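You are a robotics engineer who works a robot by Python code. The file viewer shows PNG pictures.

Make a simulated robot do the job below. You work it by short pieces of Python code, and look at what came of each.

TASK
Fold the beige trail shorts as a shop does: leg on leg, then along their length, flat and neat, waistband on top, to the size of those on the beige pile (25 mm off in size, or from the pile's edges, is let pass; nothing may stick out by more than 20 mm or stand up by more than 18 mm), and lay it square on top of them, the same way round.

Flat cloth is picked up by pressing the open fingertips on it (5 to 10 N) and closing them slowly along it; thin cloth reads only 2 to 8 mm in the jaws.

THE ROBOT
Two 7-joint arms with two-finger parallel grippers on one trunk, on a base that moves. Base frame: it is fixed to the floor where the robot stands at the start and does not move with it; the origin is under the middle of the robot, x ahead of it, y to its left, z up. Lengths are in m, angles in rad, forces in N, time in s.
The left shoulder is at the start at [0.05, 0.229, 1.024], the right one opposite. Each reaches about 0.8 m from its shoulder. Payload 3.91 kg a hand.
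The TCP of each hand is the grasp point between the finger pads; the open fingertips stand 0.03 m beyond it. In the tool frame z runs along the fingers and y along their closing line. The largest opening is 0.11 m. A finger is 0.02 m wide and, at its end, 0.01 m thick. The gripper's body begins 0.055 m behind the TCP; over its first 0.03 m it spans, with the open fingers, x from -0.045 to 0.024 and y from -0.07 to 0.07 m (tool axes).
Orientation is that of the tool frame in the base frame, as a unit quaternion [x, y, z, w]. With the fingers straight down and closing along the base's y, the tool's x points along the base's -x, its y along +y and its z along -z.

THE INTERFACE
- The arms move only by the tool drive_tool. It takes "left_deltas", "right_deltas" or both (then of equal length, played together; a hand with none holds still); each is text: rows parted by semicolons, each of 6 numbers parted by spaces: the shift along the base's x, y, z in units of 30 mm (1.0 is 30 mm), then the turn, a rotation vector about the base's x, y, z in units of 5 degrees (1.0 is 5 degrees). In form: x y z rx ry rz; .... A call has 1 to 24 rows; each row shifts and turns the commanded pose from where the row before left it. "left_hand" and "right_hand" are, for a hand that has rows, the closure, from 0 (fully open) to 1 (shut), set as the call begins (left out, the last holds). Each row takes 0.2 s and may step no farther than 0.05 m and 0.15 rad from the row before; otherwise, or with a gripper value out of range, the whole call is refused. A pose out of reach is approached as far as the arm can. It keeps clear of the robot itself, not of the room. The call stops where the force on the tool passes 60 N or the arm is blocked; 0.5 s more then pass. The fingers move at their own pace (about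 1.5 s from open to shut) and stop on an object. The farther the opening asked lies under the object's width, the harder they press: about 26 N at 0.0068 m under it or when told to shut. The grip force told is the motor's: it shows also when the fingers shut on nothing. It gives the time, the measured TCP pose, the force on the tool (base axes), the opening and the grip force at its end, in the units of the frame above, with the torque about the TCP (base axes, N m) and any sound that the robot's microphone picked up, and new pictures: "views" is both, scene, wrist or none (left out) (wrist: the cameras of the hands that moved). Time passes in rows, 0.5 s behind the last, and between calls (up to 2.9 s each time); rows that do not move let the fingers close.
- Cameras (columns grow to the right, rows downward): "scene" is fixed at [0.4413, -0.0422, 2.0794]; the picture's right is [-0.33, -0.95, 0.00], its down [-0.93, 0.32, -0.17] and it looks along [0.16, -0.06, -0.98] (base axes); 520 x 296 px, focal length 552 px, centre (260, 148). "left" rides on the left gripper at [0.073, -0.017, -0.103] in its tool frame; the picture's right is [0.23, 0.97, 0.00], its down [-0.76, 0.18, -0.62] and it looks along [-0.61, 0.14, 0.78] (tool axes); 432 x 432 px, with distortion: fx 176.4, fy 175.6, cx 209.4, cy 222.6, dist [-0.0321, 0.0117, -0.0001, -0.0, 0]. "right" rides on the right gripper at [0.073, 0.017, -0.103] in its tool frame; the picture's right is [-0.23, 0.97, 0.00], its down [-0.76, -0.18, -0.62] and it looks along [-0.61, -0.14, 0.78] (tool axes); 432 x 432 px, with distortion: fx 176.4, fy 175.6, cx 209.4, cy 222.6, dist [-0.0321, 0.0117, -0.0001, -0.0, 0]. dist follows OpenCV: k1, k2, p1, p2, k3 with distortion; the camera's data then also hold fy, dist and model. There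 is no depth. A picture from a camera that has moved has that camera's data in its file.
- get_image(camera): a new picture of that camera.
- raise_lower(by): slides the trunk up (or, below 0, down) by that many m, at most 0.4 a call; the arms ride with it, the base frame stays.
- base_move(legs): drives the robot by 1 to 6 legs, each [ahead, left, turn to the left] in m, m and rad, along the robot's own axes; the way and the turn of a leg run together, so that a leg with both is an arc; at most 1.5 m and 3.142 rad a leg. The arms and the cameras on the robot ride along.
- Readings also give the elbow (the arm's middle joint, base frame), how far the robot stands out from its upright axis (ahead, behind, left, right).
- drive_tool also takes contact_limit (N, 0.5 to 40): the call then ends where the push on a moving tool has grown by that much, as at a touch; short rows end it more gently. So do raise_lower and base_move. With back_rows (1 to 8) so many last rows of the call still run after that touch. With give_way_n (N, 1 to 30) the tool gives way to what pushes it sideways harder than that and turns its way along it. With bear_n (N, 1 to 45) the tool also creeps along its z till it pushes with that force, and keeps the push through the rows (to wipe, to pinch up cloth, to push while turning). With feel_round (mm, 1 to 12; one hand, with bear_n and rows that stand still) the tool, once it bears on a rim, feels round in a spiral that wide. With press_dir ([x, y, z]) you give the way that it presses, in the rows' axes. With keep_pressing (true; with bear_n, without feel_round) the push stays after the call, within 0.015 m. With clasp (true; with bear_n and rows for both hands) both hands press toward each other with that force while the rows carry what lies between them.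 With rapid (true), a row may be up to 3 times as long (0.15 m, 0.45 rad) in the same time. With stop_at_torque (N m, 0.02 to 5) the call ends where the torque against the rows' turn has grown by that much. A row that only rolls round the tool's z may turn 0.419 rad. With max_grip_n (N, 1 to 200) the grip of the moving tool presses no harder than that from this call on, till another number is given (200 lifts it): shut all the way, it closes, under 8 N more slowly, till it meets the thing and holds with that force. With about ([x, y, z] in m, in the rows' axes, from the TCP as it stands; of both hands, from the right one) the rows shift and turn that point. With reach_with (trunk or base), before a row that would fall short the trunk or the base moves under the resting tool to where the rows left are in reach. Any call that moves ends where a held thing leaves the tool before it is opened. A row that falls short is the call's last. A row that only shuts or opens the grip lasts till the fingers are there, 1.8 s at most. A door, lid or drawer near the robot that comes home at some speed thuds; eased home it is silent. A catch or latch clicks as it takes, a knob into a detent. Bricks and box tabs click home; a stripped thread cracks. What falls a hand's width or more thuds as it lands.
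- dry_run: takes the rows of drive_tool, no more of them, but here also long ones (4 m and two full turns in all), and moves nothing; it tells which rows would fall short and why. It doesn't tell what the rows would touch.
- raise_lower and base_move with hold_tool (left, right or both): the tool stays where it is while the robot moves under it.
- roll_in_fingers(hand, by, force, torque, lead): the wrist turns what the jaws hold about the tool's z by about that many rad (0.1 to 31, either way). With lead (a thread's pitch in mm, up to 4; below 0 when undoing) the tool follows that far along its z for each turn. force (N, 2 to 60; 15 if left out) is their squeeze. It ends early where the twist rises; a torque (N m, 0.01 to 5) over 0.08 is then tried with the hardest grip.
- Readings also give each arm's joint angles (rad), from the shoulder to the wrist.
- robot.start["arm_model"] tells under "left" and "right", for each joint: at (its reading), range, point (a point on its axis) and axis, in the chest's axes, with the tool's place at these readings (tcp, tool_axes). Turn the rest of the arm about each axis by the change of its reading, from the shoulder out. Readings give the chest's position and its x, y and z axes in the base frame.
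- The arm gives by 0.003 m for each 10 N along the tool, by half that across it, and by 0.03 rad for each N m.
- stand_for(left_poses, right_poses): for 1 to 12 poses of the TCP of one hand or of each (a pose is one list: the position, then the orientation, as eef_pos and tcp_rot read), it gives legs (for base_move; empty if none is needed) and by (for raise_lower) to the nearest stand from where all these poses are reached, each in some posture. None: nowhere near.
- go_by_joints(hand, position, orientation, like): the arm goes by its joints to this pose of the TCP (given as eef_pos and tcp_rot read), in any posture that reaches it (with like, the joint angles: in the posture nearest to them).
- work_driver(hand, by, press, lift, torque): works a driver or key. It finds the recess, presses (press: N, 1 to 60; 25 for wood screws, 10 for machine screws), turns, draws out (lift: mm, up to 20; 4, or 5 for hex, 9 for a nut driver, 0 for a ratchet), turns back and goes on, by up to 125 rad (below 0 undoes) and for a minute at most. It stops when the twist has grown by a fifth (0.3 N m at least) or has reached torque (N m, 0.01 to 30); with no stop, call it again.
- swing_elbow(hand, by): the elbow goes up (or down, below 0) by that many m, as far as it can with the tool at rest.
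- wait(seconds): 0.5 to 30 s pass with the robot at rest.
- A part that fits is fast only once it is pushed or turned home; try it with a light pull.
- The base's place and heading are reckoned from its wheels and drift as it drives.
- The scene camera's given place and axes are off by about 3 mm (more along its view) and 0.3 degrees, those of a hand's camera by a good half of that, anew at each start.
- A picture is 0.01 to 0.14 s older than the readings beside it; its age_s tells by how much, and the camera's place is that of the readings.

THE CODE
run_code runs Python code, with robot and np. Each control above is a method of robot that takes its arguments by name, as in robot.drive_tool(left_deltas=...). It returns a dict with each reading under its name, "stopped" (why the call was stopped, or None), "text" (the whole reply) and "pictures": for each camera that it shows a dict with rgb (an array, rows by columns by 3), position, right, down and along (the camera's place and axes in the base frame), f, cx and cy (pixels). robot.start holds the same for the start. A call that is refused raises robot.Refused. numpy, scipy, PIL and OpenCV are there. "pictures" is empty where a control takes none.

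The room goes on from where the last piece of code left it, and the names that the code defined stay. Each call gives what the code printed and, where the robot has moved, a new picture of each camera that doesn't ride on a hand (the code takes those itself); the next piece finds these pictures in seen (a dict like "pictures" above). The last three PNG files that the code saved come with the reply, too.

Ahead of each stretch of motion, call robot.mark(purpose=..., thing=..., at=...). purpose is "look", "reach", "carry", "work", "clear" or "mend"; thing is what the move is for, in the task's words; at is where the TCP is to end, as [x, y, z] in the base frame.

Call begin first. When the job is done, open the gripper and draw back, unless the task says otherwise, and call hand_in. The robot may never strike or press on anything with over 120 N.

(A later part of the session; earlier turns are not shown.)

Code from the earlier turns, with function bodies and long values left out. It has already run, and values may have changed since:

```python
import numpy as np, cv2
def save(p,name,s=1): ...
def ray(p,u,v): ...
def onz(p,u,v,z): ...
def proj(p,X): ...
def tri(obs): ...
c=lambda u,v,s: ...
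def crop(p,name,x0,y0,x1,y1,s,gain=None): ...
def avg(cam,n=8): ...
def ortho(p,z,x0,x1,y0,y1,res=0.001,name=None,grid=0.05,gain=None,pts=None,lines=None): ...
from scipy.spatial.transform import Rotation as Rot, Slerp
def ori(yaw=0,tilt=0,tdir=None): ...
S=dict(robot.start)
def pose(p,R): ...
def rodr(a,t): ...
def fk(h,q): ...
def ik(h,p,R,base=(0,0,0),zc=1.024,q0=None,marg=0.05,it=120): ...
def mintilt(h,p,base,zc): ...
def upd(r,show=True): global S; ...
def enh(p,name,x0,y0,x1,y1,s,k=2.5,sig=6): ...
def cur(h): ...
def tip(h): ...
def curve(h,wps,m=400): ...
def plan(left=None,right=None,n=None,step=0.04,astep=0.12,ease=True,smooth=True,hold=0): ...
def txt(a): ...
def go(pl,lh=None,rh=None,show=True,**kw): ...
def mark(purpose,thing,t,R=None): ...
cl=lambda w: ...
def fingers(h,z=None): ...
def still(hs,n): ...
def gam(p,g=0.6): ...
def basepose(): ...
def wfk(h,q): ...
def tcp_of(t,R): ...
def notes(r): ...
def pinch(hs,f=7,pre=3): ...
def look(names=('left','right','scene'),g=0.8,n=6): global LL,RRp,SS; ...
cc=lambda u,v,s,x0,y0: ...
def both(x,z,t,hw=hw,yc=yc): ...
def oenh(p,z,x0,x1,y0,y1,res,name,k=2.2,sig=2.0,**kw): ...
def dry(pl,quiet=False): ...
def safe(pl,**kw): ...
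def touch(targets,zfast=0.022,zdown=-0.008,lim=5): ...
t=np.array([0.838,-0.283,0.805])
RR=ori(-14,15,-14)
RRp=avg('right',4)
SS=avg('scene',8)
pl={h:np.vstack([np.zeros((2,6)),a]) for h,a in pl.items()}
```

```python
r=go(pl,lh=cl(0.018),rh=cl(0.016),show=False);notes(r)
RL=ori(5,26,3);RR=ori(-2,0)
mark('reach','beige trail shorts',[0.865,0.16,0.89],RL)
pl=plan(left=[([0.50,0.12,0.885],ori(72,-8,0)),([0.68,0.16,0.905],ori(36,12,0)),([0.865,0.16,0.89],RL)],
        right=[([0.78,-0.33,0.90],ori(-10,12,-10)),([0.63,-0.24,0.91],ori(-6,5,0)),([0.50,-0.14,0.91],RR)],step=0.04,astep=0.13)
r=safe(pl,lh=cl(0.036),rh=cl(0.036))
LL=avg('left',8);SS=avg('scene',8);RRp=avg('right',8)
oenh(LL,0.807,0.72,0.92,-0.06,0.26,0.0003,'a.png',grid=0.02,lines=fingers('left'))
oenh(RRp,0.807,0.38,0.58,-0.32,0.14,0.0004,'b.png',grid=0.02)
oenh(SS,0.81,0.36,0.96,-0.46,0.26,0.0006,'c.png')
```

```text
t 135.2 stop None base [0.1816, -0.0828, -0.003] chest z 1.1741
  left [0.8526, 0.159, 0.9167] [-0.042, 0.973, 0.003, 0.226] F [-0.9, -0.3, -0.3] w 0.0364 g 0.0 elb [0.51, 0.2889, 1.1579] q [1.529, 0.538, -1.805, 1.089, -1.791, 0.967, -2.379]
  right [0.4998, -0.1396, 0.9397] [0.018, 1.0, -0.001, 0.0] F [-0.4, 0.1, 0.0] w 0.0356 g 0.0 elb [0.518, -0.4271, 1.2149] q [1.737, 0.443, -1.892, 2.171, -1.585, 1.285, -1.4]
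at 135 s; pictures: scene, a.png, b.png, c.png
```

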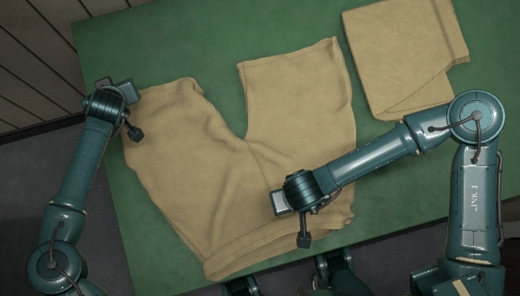

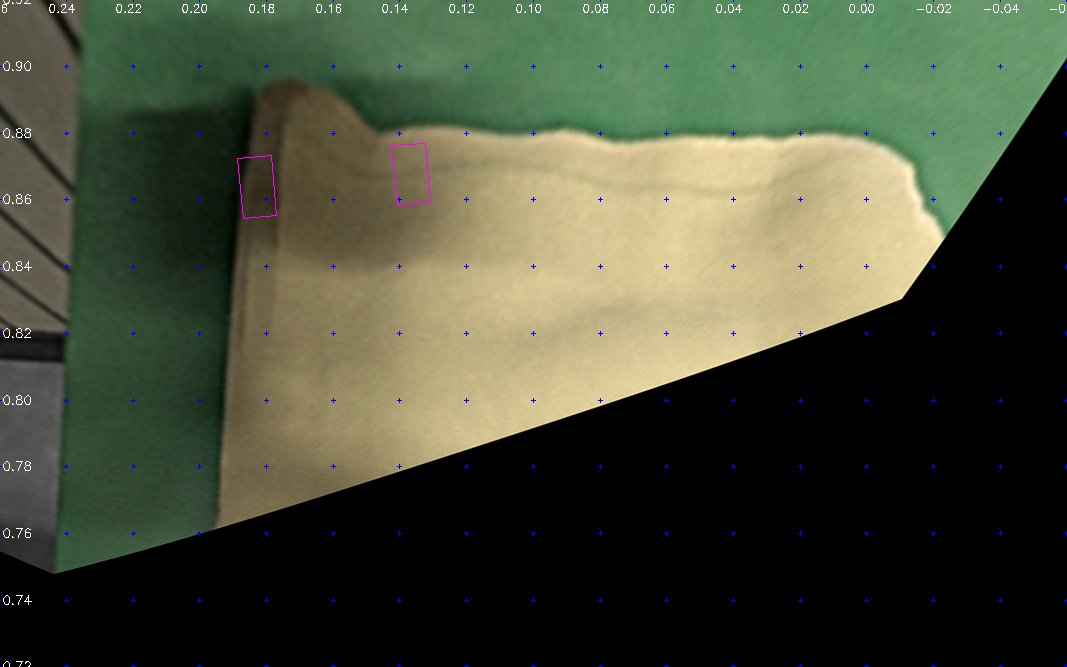

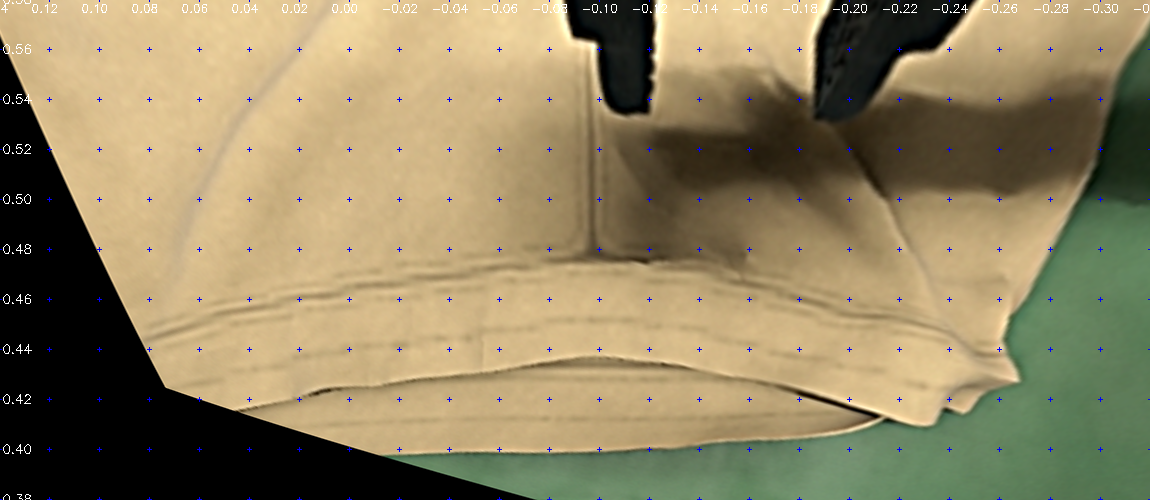

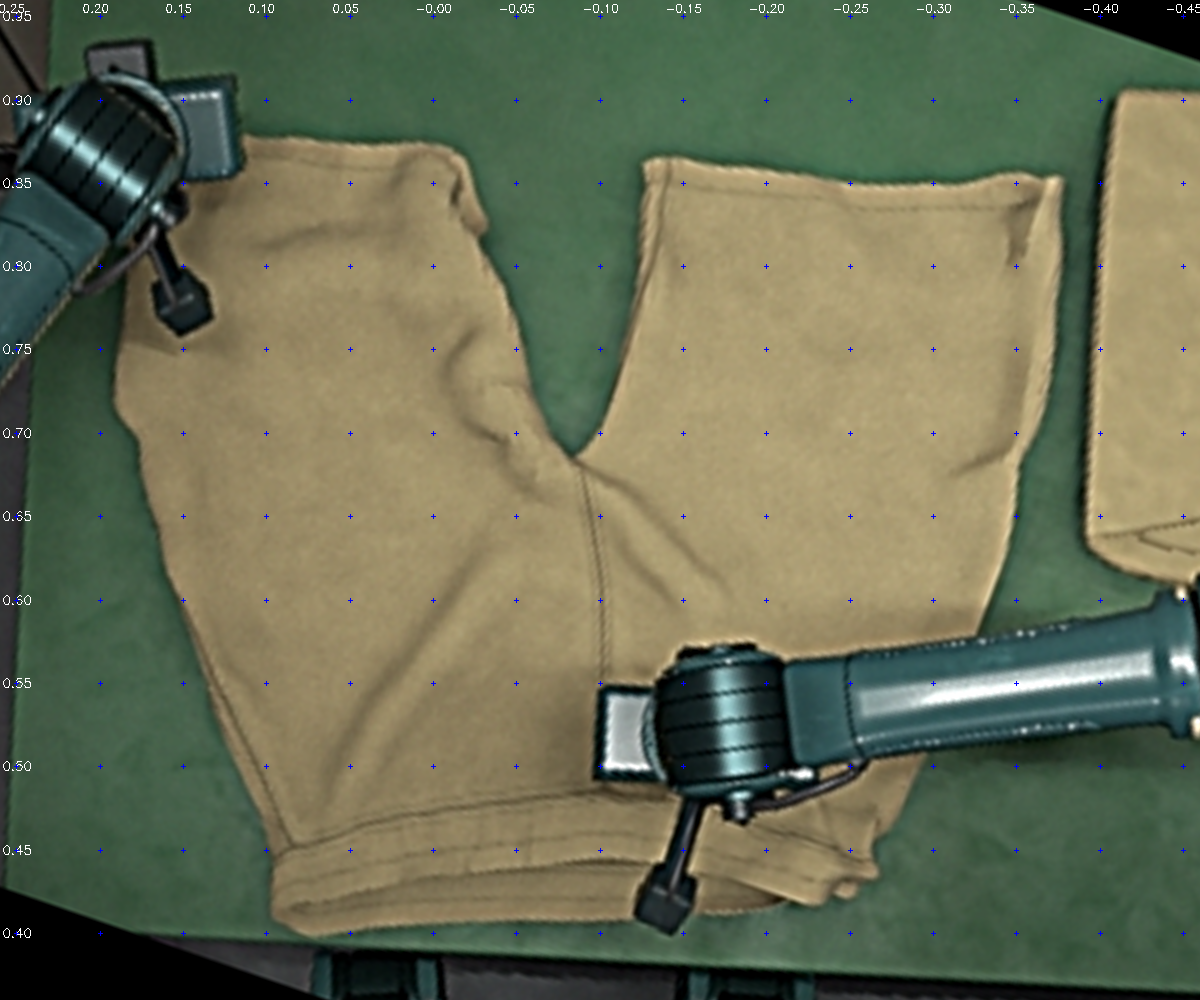

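```python
RRp=avg('right',12);SS=avg('scene',12);FL1=SS
save(RRp,'a.png',2)
u,v=proj(RRp,[0.43,-0.24,0.81])[0];print(u,v)
enh(RRp,'b.png',int(u)-60,int(v)-60,int(u)+60,int(v)+60,8,k=2.2,sig=8)
u,v=proj(SS,[0.44,-0.24,0.81])[0]
enh(SS,'c.png',int(u)-35,int(v)-30,int(u)+35,int(v)+30,14,k=2.2,sig=6)
```

```text
111.62915195954831 121.68842577632378
at 135 s; pictures: a.png, b.png, c.png
```

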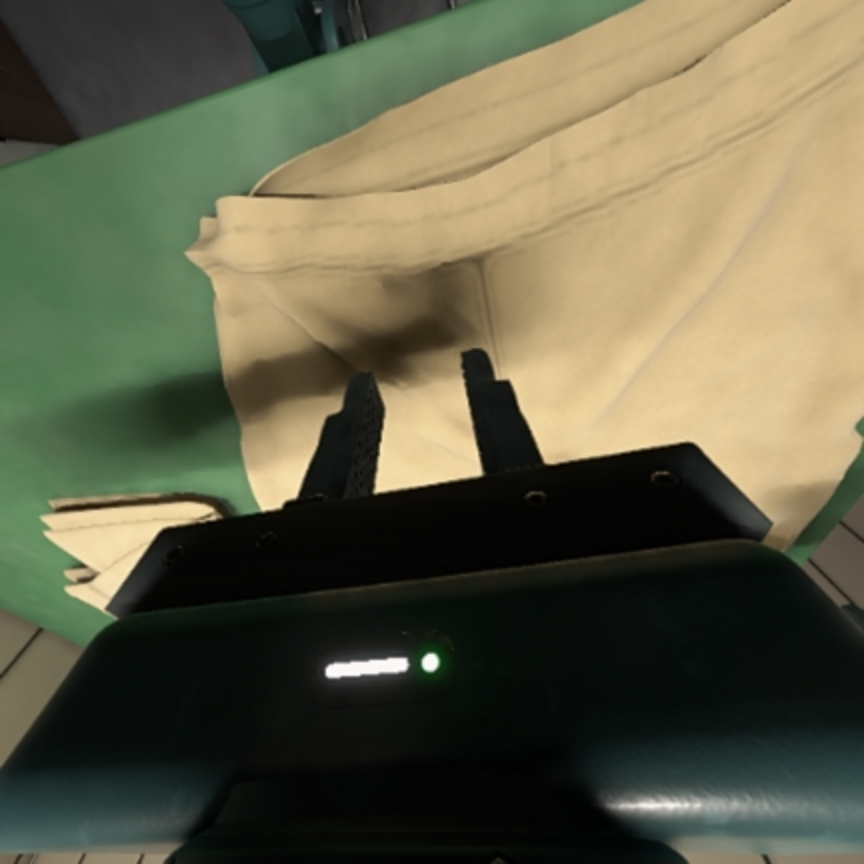

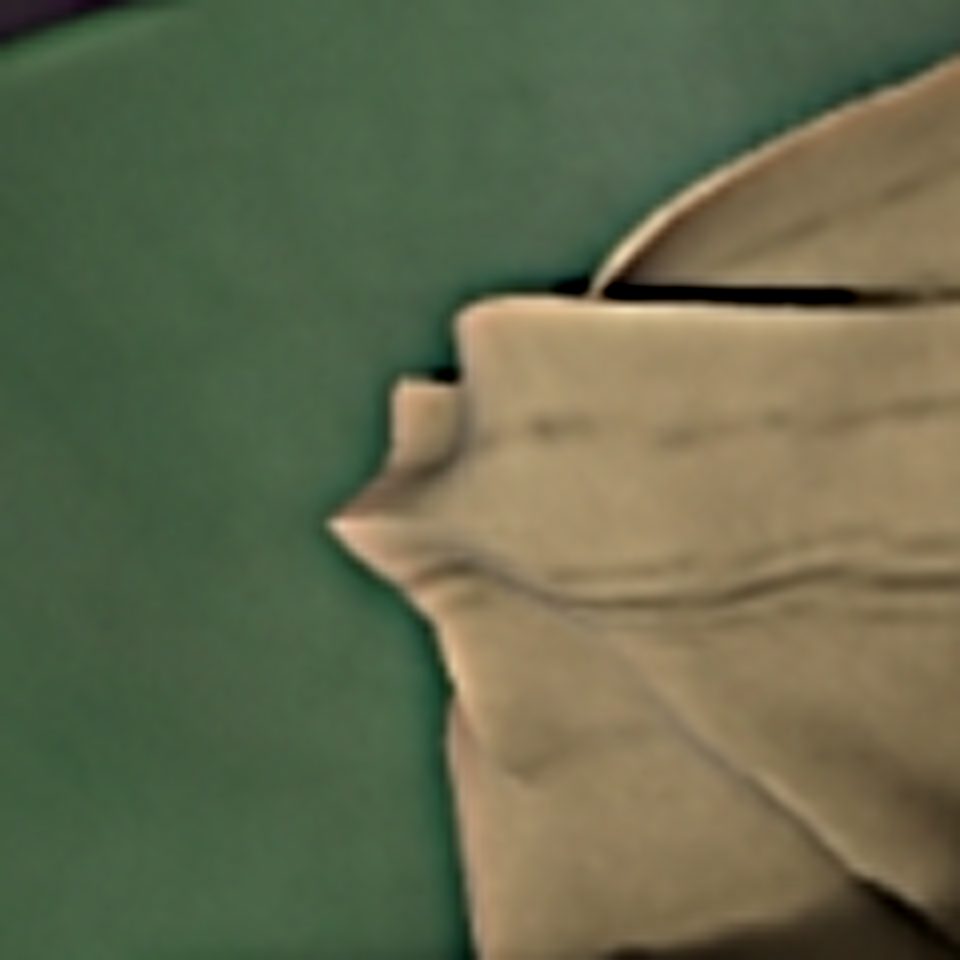

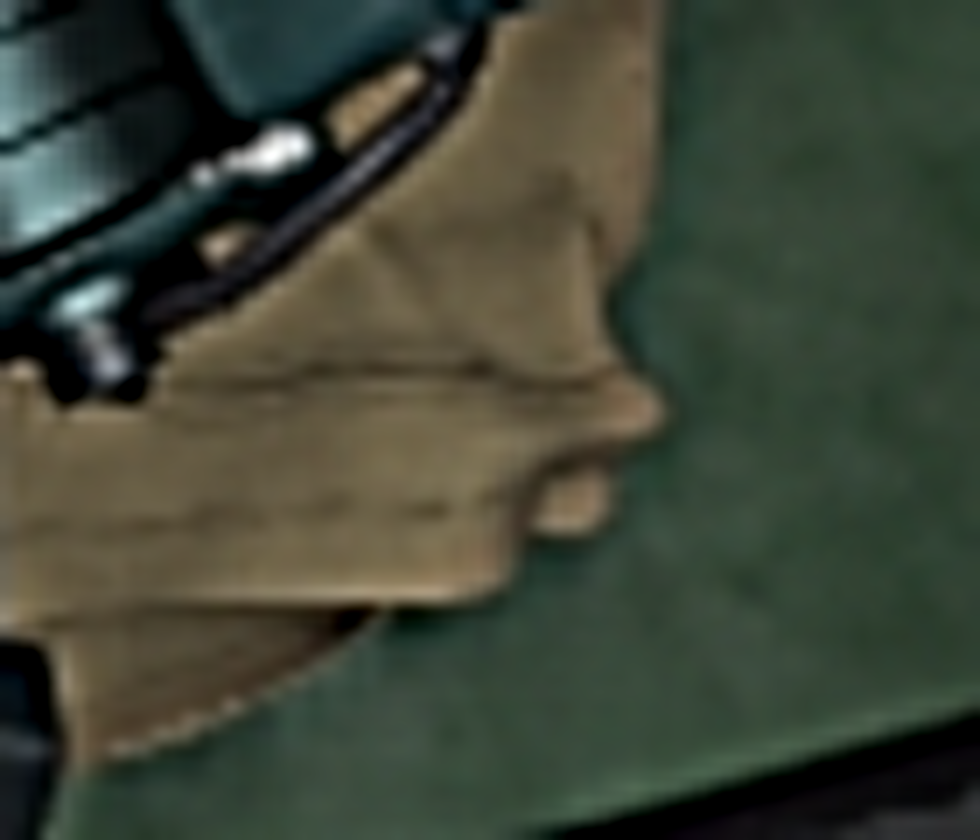

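```python
RL=ori(-3,24,-3);RR=ori(-3,-12,-3)
mark('mend','beige trail shorts',[0.422,-0.258,0.85],RR)
pl=plan(left=[([0.873,0.171,0.84],RL)],right=[([0.422,-0.258,0.852],RR)],step=0.03)
r=safe(pl,rh=cl(0.03))
LL=avg('left',8);R5=avg('right',8)
oenh(gam(LL,0.8),0.808,0.80,0.92,0.08,0.24,0.0002,'a.png',grid=0.02,lines=fingers('left'))
oenh(gam(R5,0.7),0.81,0.38,0.50,-0.33,-0.17,0.00016,'b.png',grid=0.01,lines=fingers('right'))
enh(gam(R5,0.7),'c.png',130,90,290,240,6,k=2.2,sig=8)
```

```text
t 136.9 stop None base [0.1816, -0.0828, -0.003] chest z 1.1756
  left [0.8602, 0.1712, 0.867] [0.025, 0.978, -0.005, 0.209] F [-0.8, -0.5, -0.3] w 0.0364 g 0.0 elb [0.513, 0.2749, 1.1279] q [1.417, 0.487, -1.775, 0.904, -1.7, 0.885, -2.677]
  right [0.4279, -0.2594, 0.8814] [0.027, 0.994, 0.008, -0.105] F [0.4, 0.5, 0.4] w 0.0295 g 0.0 elb [0.441, -0.5408, 1.1779] q [1.634, 0.892, -2.108, 2.386, -1.684, 1.206, -1.625]
at 137 s; pictures: scene, a.png, b.png, c.png
```

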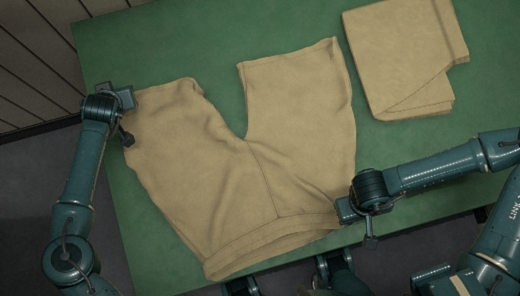

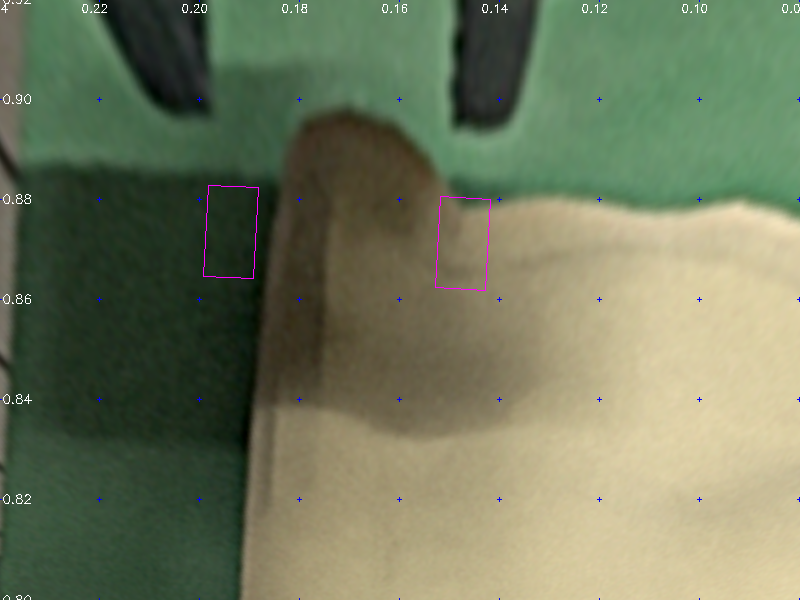

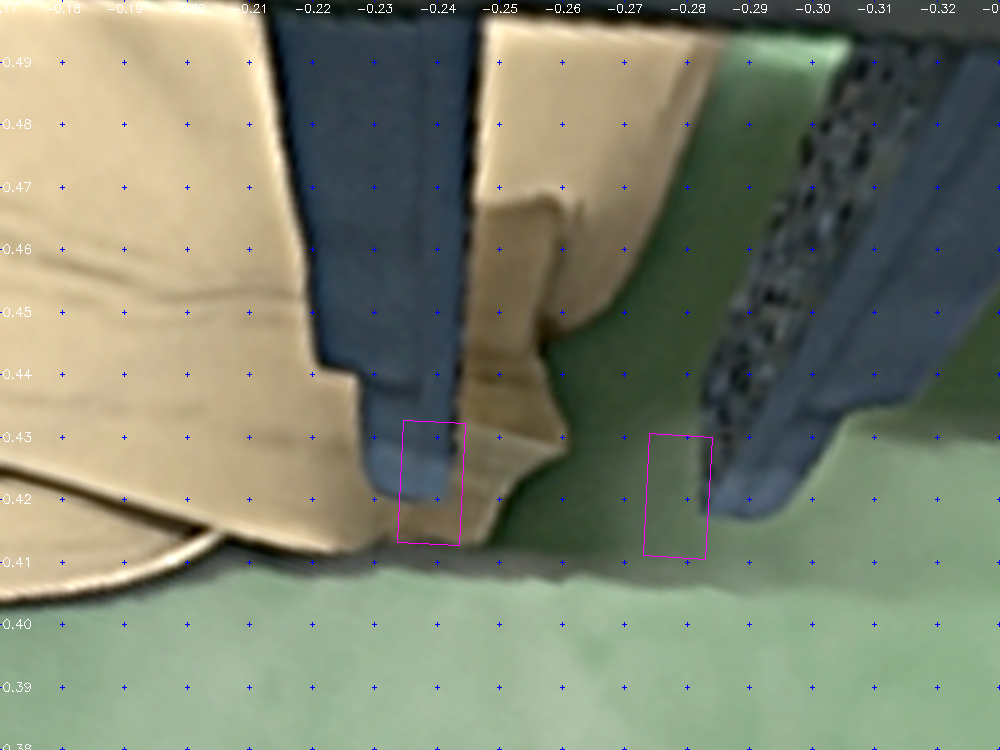

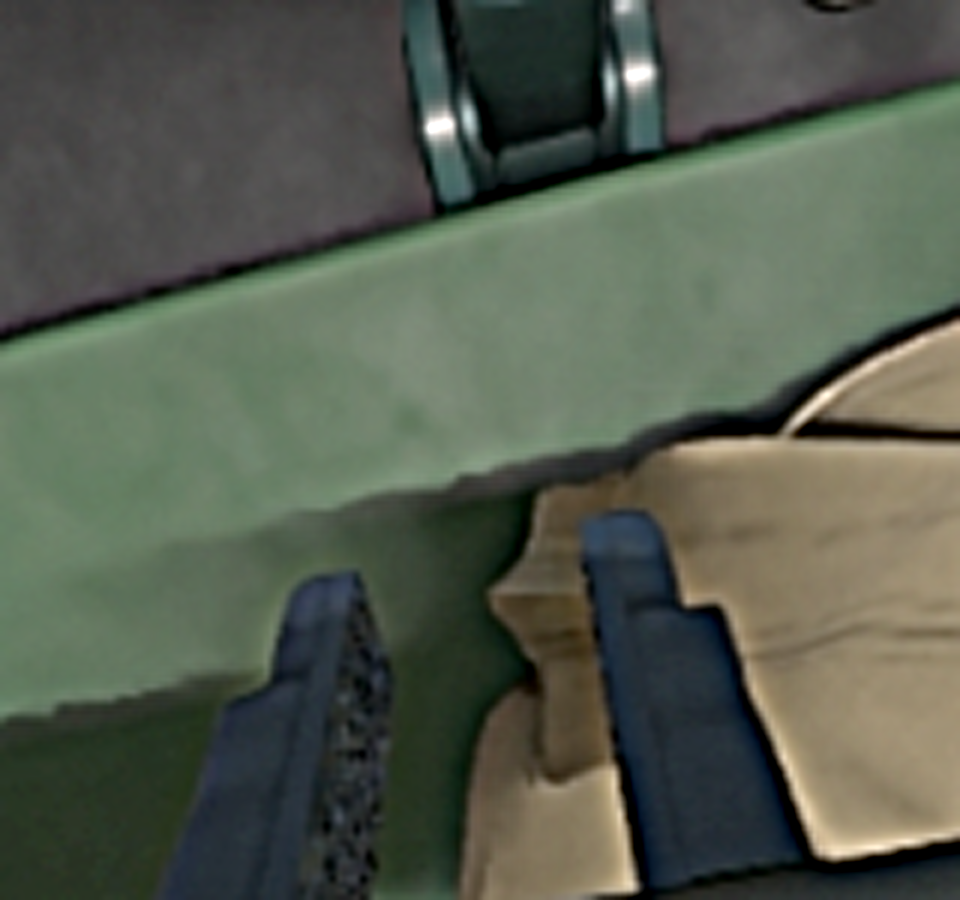

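```python
mark('work','beige trail shorts',[0.423,-0.247,0.806],RR)
pl=plan(left=[([0.874,0.170,0.824],RL),([0.874,0.170,0.812],RL)],right=[([0.423,-0.247,0.83],RR),([0.423,-0.247,0.812],RR)],step=0.014)
r=safe(pl,show=False);print(S['left_contact_force'],S['right_contact_force'])
r=go(still(['left','right'],4),bear_n=7,show=False);print(tip('left'),tip('right'),S['left_contact_force'],S['right_contact_force'])
r=pinch(['left','right'],pre=0)
LL=avg('left',4);R5=avg('right',4)
enh(gam(LL,0.6),'a.png',130,90,290,240,5,k=2,sig=8)
enh(gam(R5,0.6),'c.png',130,90,290,240,5,k=2,sig=8)
```

```text
[-0.7, -0.5, -0.3] [0.1, 0.5, 0.9]
[0.87767433 0.1699133  0.80825142] [ 0.42193409 -0.24640841  0.8080618 ] [-2.2, -0.9, 4.7] [0.9, 0.4, 2.6]
t 141.9 stop None base [0.1816, -0.0828, -0.003] chest z 1.1752
  left [0.8658, 0.1691, 0.8365] [0.027, 0.977, -0.01, 0.209] F [-1.4, -2.2, 5.9] w 0.0029 g 26.1 elb [0.5168, 0.257, 1.107] q [1.349, 0.424, -1.758, 0.777, -1.676, 0.833, -2.749]
  right [0.4285, -0.2465, 0.8374] [0.024, 0.994, 0.0, -0.104] F [1.0, 1.5, 8.7] w 0.0032 g 26.1 elb [0.4649, -0.5171, 1.1558] q [1.536, 0.78, -2.162, 2.295, -1.799, 1.136, -1.566]
at 142 s; pictures: scene, a.png, c.png
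```

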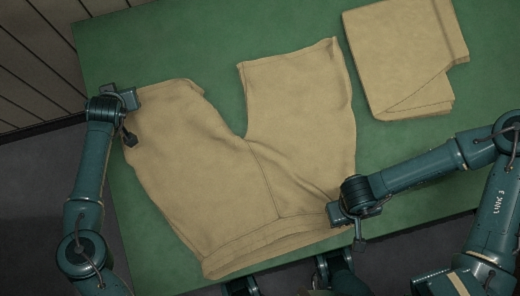

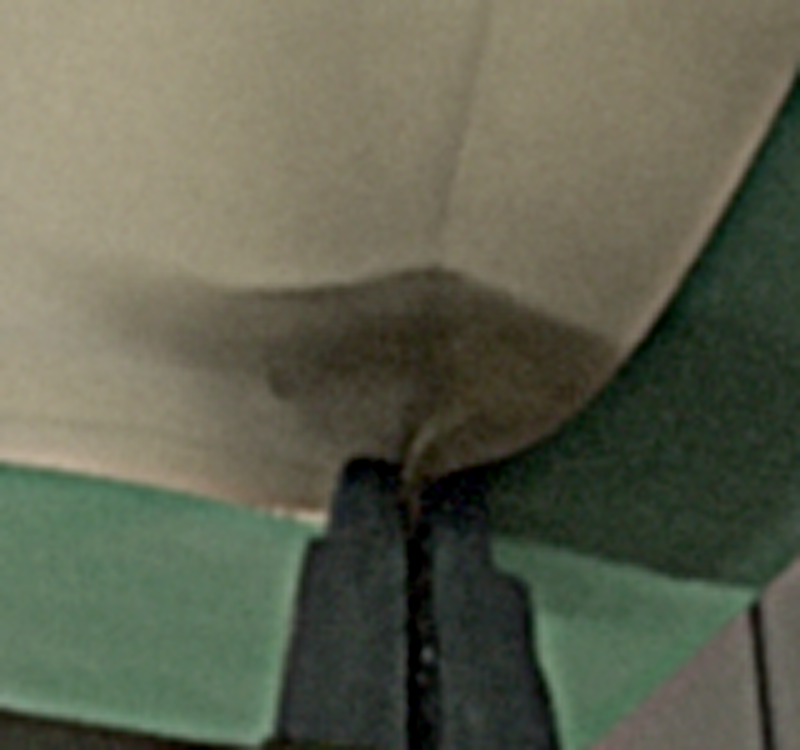

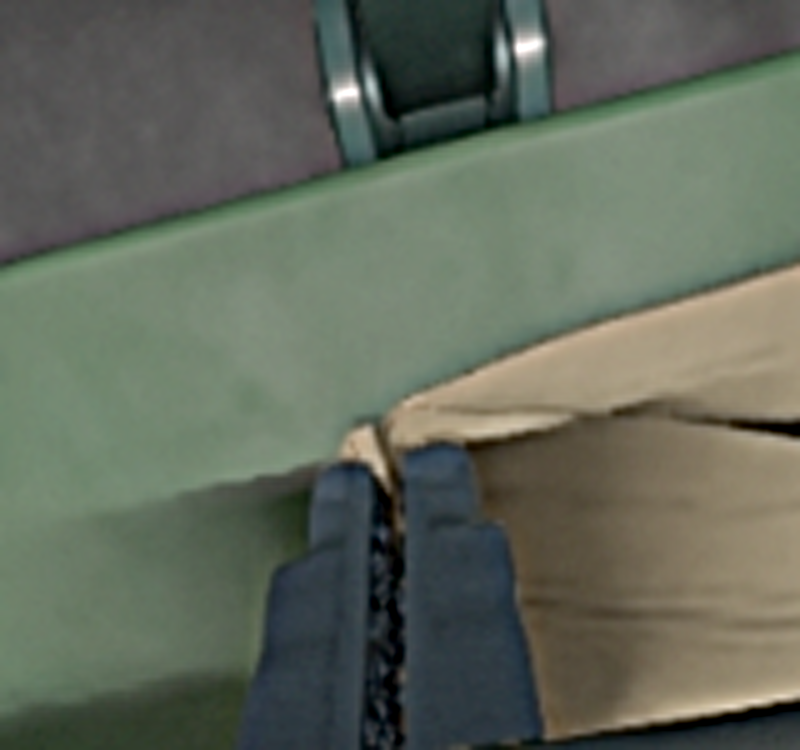

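```python
mark('mend','beige trail shorts',[0.420,-0.268,0.812],RR)
pl=plan(left=[([0.878,0.174,0.828],RL),([0.879,0.182,0.84],RL),([0.879,0.184,0.835],RL)],
        right=[([0.421,-0.250,0.83],ori(-3,-13,-3)),([0.419,-0.264,0.838],ori(-3,-15,-3)),([0.419,-0.270,0.813],ori(-3,-13,-3))],step=0.014)
r=safe(pl,lh=1.0,rh=1.0)
R5=avg('right',4);SS=avg('scene',8)
enh(gam(R5,0.7),'a.png',100,60,432,240,4,k=2,sig=8)
oenh(SS,0.81,0.36,0.96,-0.46,0.26,0.0006,'c.png')
```

```text
t 143.5 stop None base [0.1816, -0.0828, -0.003] chest z 1.1751
  left [0.8662, 0.1863, 0.8579] [0.028, 0.978, -0.004, 0.204] F [-2.5, -1.8, -0.7] w 0.0029 g 26.6 elb [0.514, 0.2698, 1.1199] q [1.389, 0.469, -1.751, 0.813, -1.665, 0.881, -2.772]
  right [0.4257, -0.2701, 0.8402] [0.026, 0.993, 0.003, -0.112] F [1.7, 2.6, 0.6] w 0.0032 g 25.9 elb [0.4421, -0.5411, 1.1591] q [1.55, 0.887, -2.176, 2.318, -1.787, 1.147, -1.655]
at 144 s; pictures: scene, a.png, c.png
```

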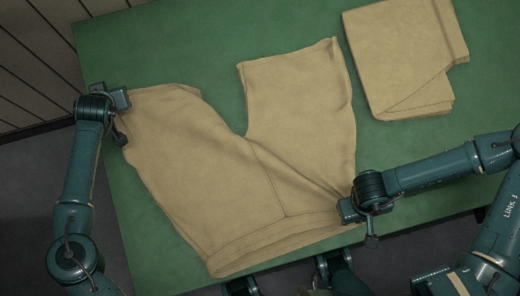

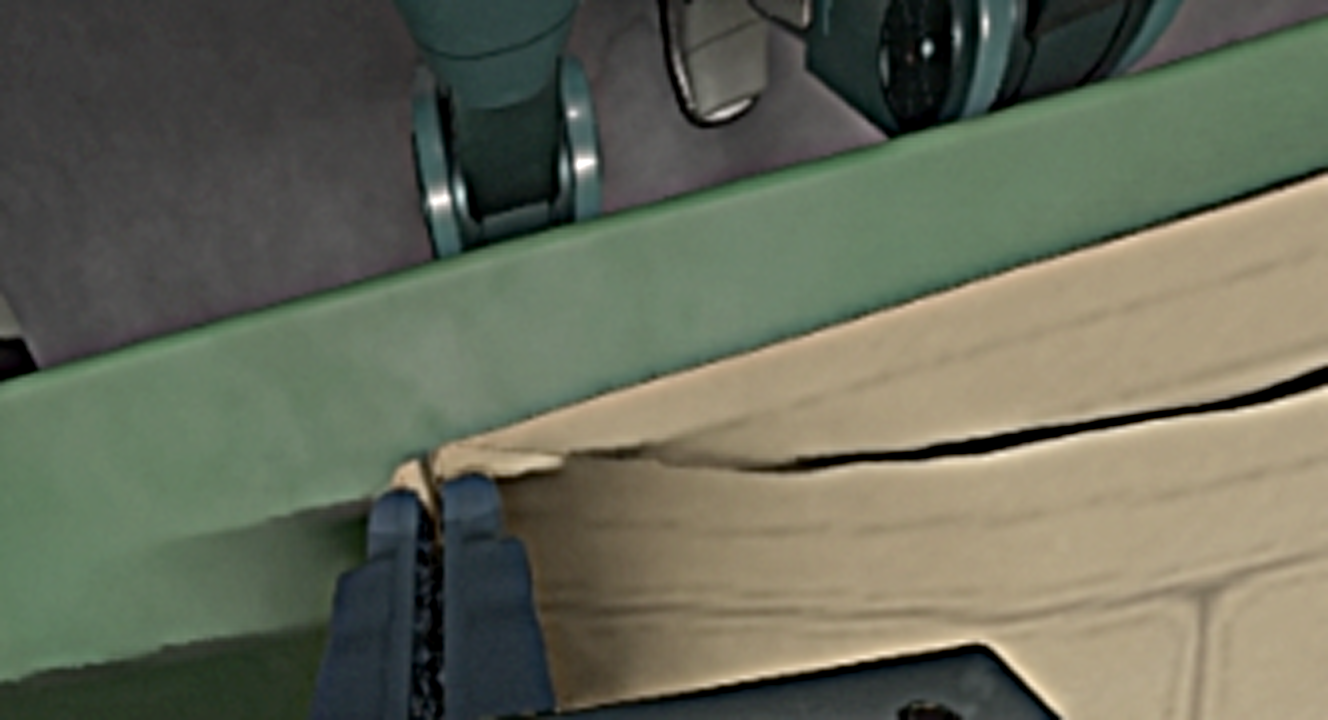

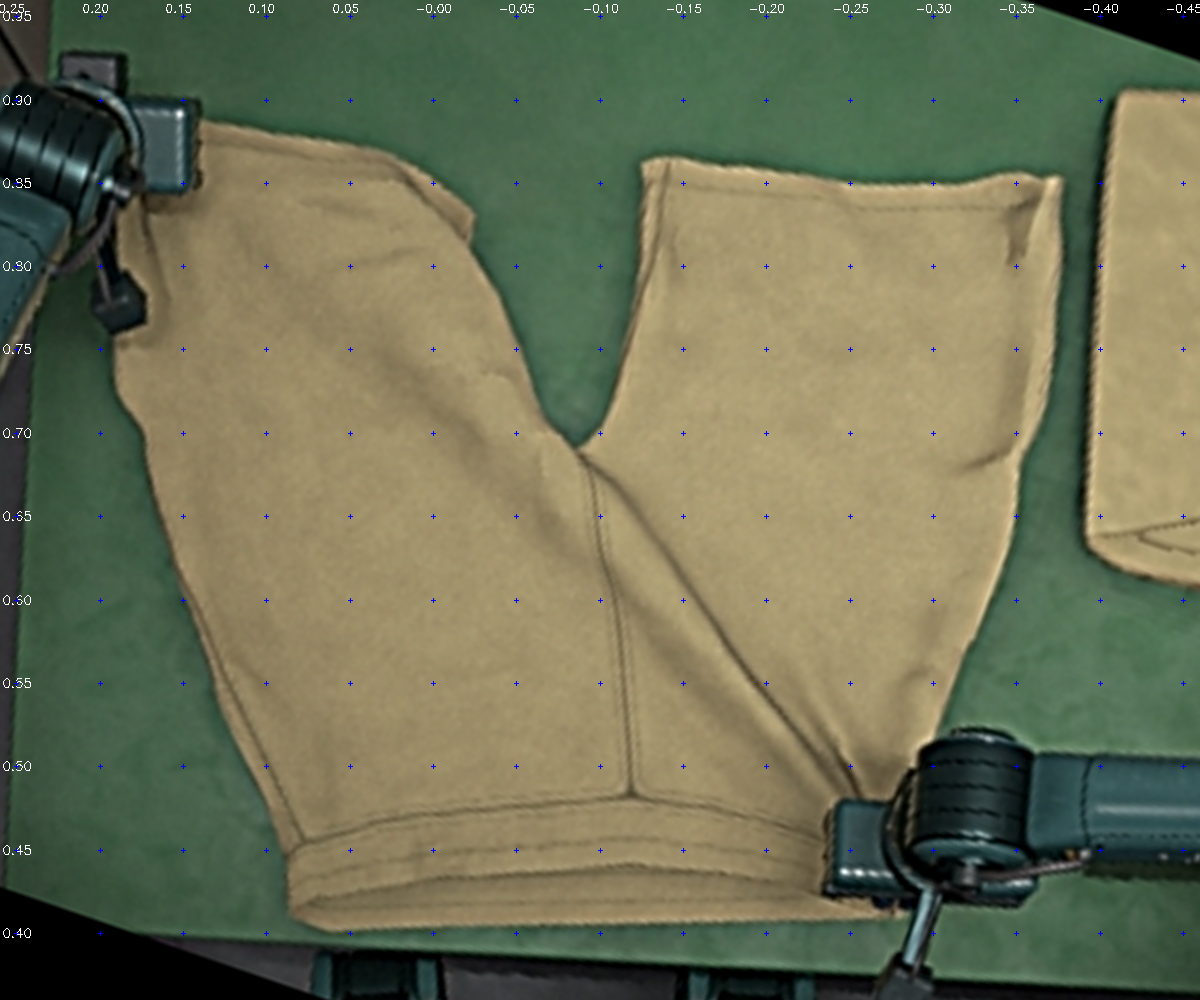

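```python
mark('clear','beige trail shorts',[0.425,-0.285,0.85],RR)
pl=plan(left=[([0.877,0.180,0.833],RL),([0.874,0.176,0.833],RL),([0.874,0.176,0.833],RL)],
        right=[([0.419,-0.271,0.811],ori(-3,-13,-3)),([0.420,-0.292,0.811],ori(-3,-13,-3)),([0.428,-0.288,0.85],ori(-3,-13,-3))],step=0.016)
pl={h:np.vstack([np.zeros((2,6)),a]) for h,a in pl.items()}
r=safe(pl,rh=cl(0.018),show=False)
RR=ori(0,-8,0)
mark('reach','beige trail shorts',[0.43,0.078,0.855],RR)
pl=plan(right=[([0.46,-0.20,0.875],ori(-3,-10,0)),([0.46,-0.02,0.875],ori(0,-8,0)),([0.43,0.078,0.855],RR)],step=0.04)
print(dry(pl))
```

```text
rows 11 every row is in reach
True
at 146 s; pictures: scene
```

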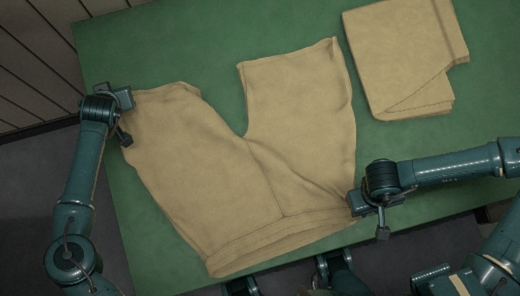

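```python
r=go(pl,rh=cl(0.034));notes(r)
R5=avg('right',8);SS=avg('scene',12);FL2=SS
oenh(gam(R5,0.7),0.808,0.38,0.52,-0.02,0.16,0.0002,'a.png',grid=0.01,lines=fingers('right'))
oenh(SS,0.81,0.36,0.96,-0.46,0.26,0.0006,'c.png')
```

```text
t 148.3 stop None base [0.1816, -0.0828, -0.003] chest z 1.175
  left [0.8628, 0.1767, 0.8603] [0.023, 0.978, -0.004, 0.209] F [-0.9, -0.6, -0.5] w 0.0029 g 25.5 elb [0.5141, 0.273, 1.1231] q [1.4, 0.478, -1.765, 0.869, -1.696, 0.876, -2.7]
  right [0.4344, 0.0788, 0.884] [0.002, 0.997, -0.002, -0.071] F [0.0, 0.4, 0.4] w 0.0346 g 0.1 elb [0.5241, -0.2052, 1.1452] q [1.485, -0.284, -1.834, 1.552, -1.508, 1.297, -1.318]
at 148 s; pictures: scene, a.png, c.png
```

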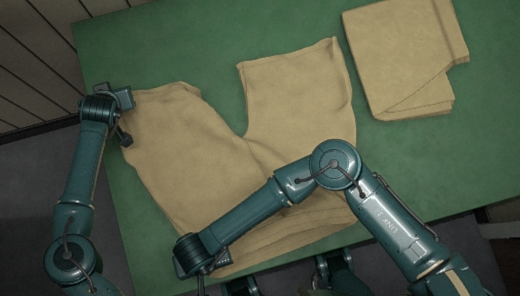

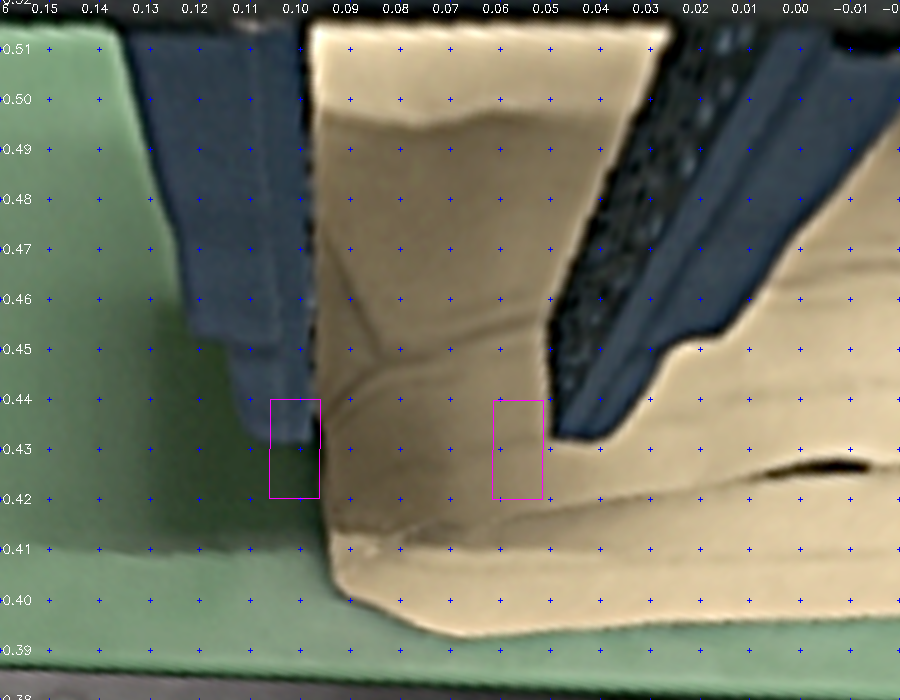

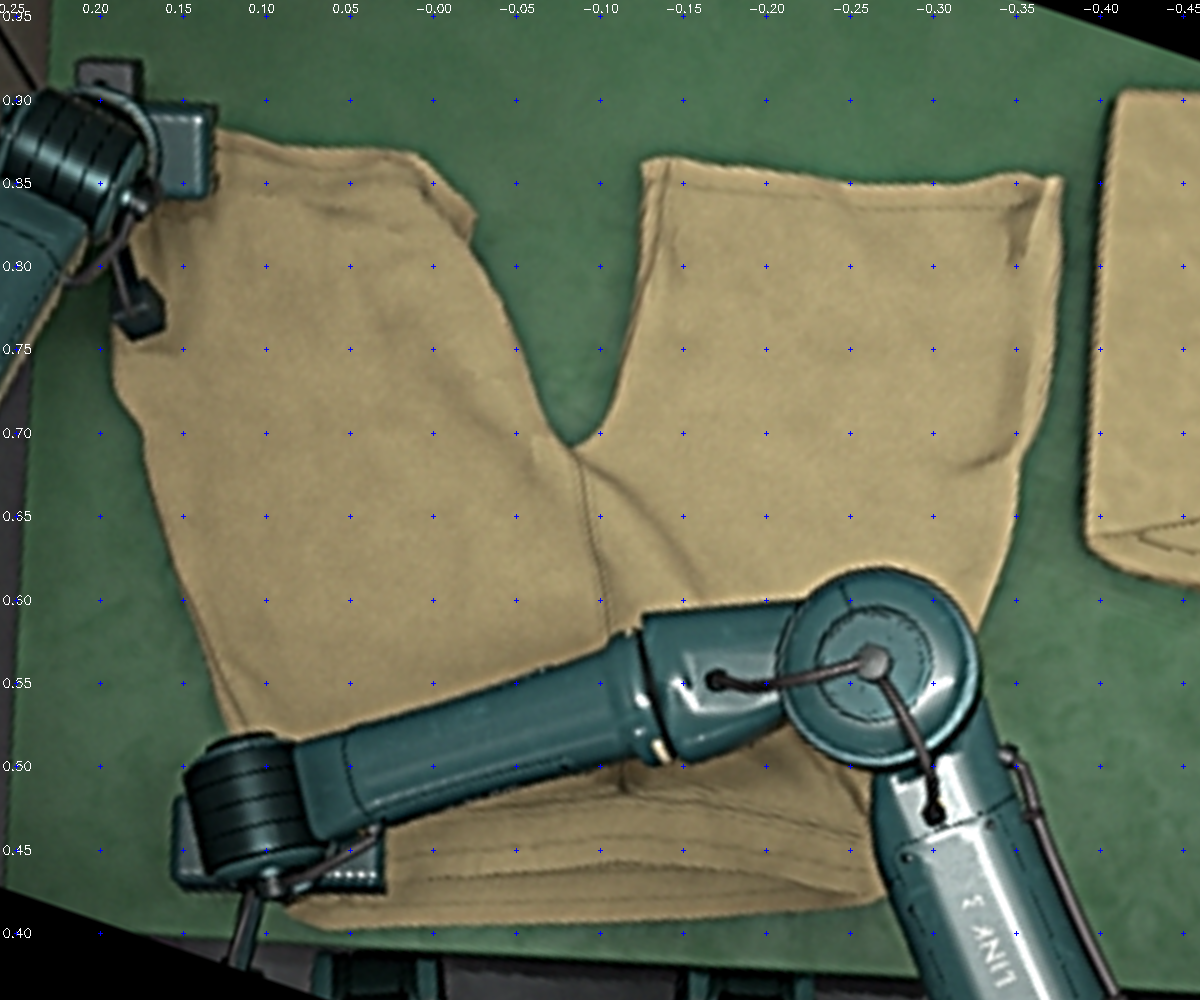

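```python
print(tip('left'),tip('right'))
RR=ori(0,-8,0)
mark('work','beige trail shorts',[0.422,0.081,0.807],RR)
pl=plan(right=[([0.423,0.081,0.828],RR),([0.422,0.081,0.811],RR)],step=0.014)
r=safe(pl,show=False);print(S['right_contact_force'])
r=go(still(['right'],4),bear_n=7,show=False);print(tip('right'),S['right_contact_force'])
r=pinch(['right'],pre=0)
R5=avg('right',4)
enh(gam(R5,0.6),'c.png',130,90,290,240,5,k=2,sig=8)
```

```text
[0.8750499  0.17617723 0.83291996] [0.43014854 0.07868878 0.85430299]
[-0.1, 0.5, 0.3]
[0.42167158 0.0809238  0.80528568] [1.5, 0.0, 6.2]
t 152.3 stop None base [0.1816, -0.0829, -0.003] chest z 1.175
  left [0.8627, 0.1764, 0.8607] [0.023, 0.978, -0.004, 0.209] F [-1.0, -0.5, -0.7] w 0.0029 g 26.0 elb [0.514, 0.273, 1.1229] q [1.4, 0.478, -1.765, 0.869, -1.696, 0.876, -2.7]
  right [0.4253, 0.0808, 0.8349] [0.002, 0.998, 0.001, -0.068] F [0.1, 0.0, 7.7] w 0.0029 g 25.8 elb [0.517, -0.1969, 1.1179] q [1.398, -0.314, -1.932, 1.504, -1.585, 1.218, -1.312]
at 152 s; pictures: scene, c.png
```

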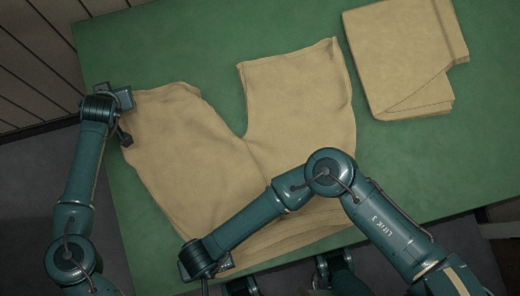

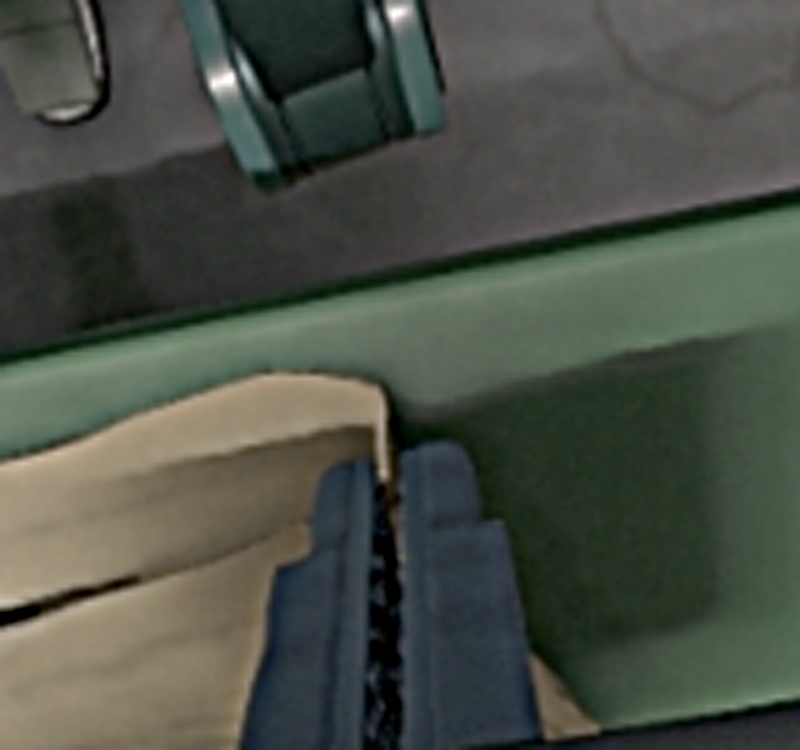

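```python
def rx(a,R): return Rot.from_euler('x',a,degrees=True)*R
WL=[([0.875,0.165,0.875],ori(-3,26,-3)),([0.872,0.08,0.97],ori(-4,31,-8)),([0.868,-0.06,1.03],ori(-8,37,-18)),([0.865,-0.165,1.008],ori(-10,42,-26))]
WR=[([0.421,0.075,0.85],ori(0,-9,0)),([0.421,0.02,0.91],rx(3,ori(0,-12,0))),([0.421,-0.075,0.945],rx(10,ori(0,-15,0))),([0.421,-0.145,0.932],rx(16,ori(0,-16,0)))]
pl=plan(left=WL,right=WR,step=0.028)
dry(pl)
print(robot.stand_for(left_poses=[pose(tcp_of([0.862,-0.355,0.815],ori(-10,26,-15)),ori(-10,26,-15))],right_poses=[pose(tcp_of([0.422,-0.262,0.815],ori(0,-12,0)),ori(0,-12,0))])['text'])
```

```text
rows 17 every row is in reach
legs: [[0.0, -0.225, 0.0], [0.0, 0.0, -0.524]]
by: -0.1
at 152 s; pictures: scene
```

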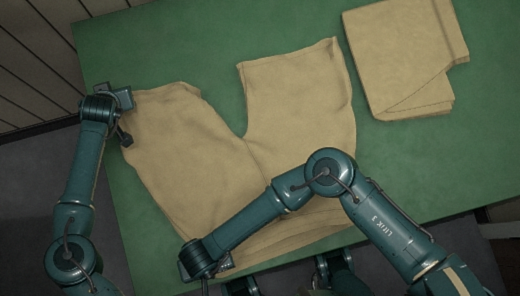

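```python
mark('work','beige trail shorts',WL[-1][0],WL[-1][1])
r=go(pl,lh=1.0,rh=1.0);notes(r)
look(n=4)
```

```text
t 156.1 stop None base [0.1816, -0.0828, -0.003] chest z 1.1747
  left [0.8472, -0.1566, 1.03] [0.083, 0.93, -0.128, 0.336] F [-1.2, -1.2, -1.1] w 0.0029 g 26.0 elb [0.5439, 0.133, 1.1871] q [1.618, 0.019, -1.676, 0.981, -1.904, 0.888, -2.194]
  right [0.4288, -0.1541, 0.9574] [-0.022, 0.981, 0.138, -0.137] F [1.1, 0.5, -0.5] w 0.0029 g 25.9 elb [0.4757, -0.5029, 1.1601] q [1.518, 0.733, -1.686, 2.347, -1.422, 1.215, -1.627]
at 157 s; pictures: scene, a.png, b.png, c.png
```

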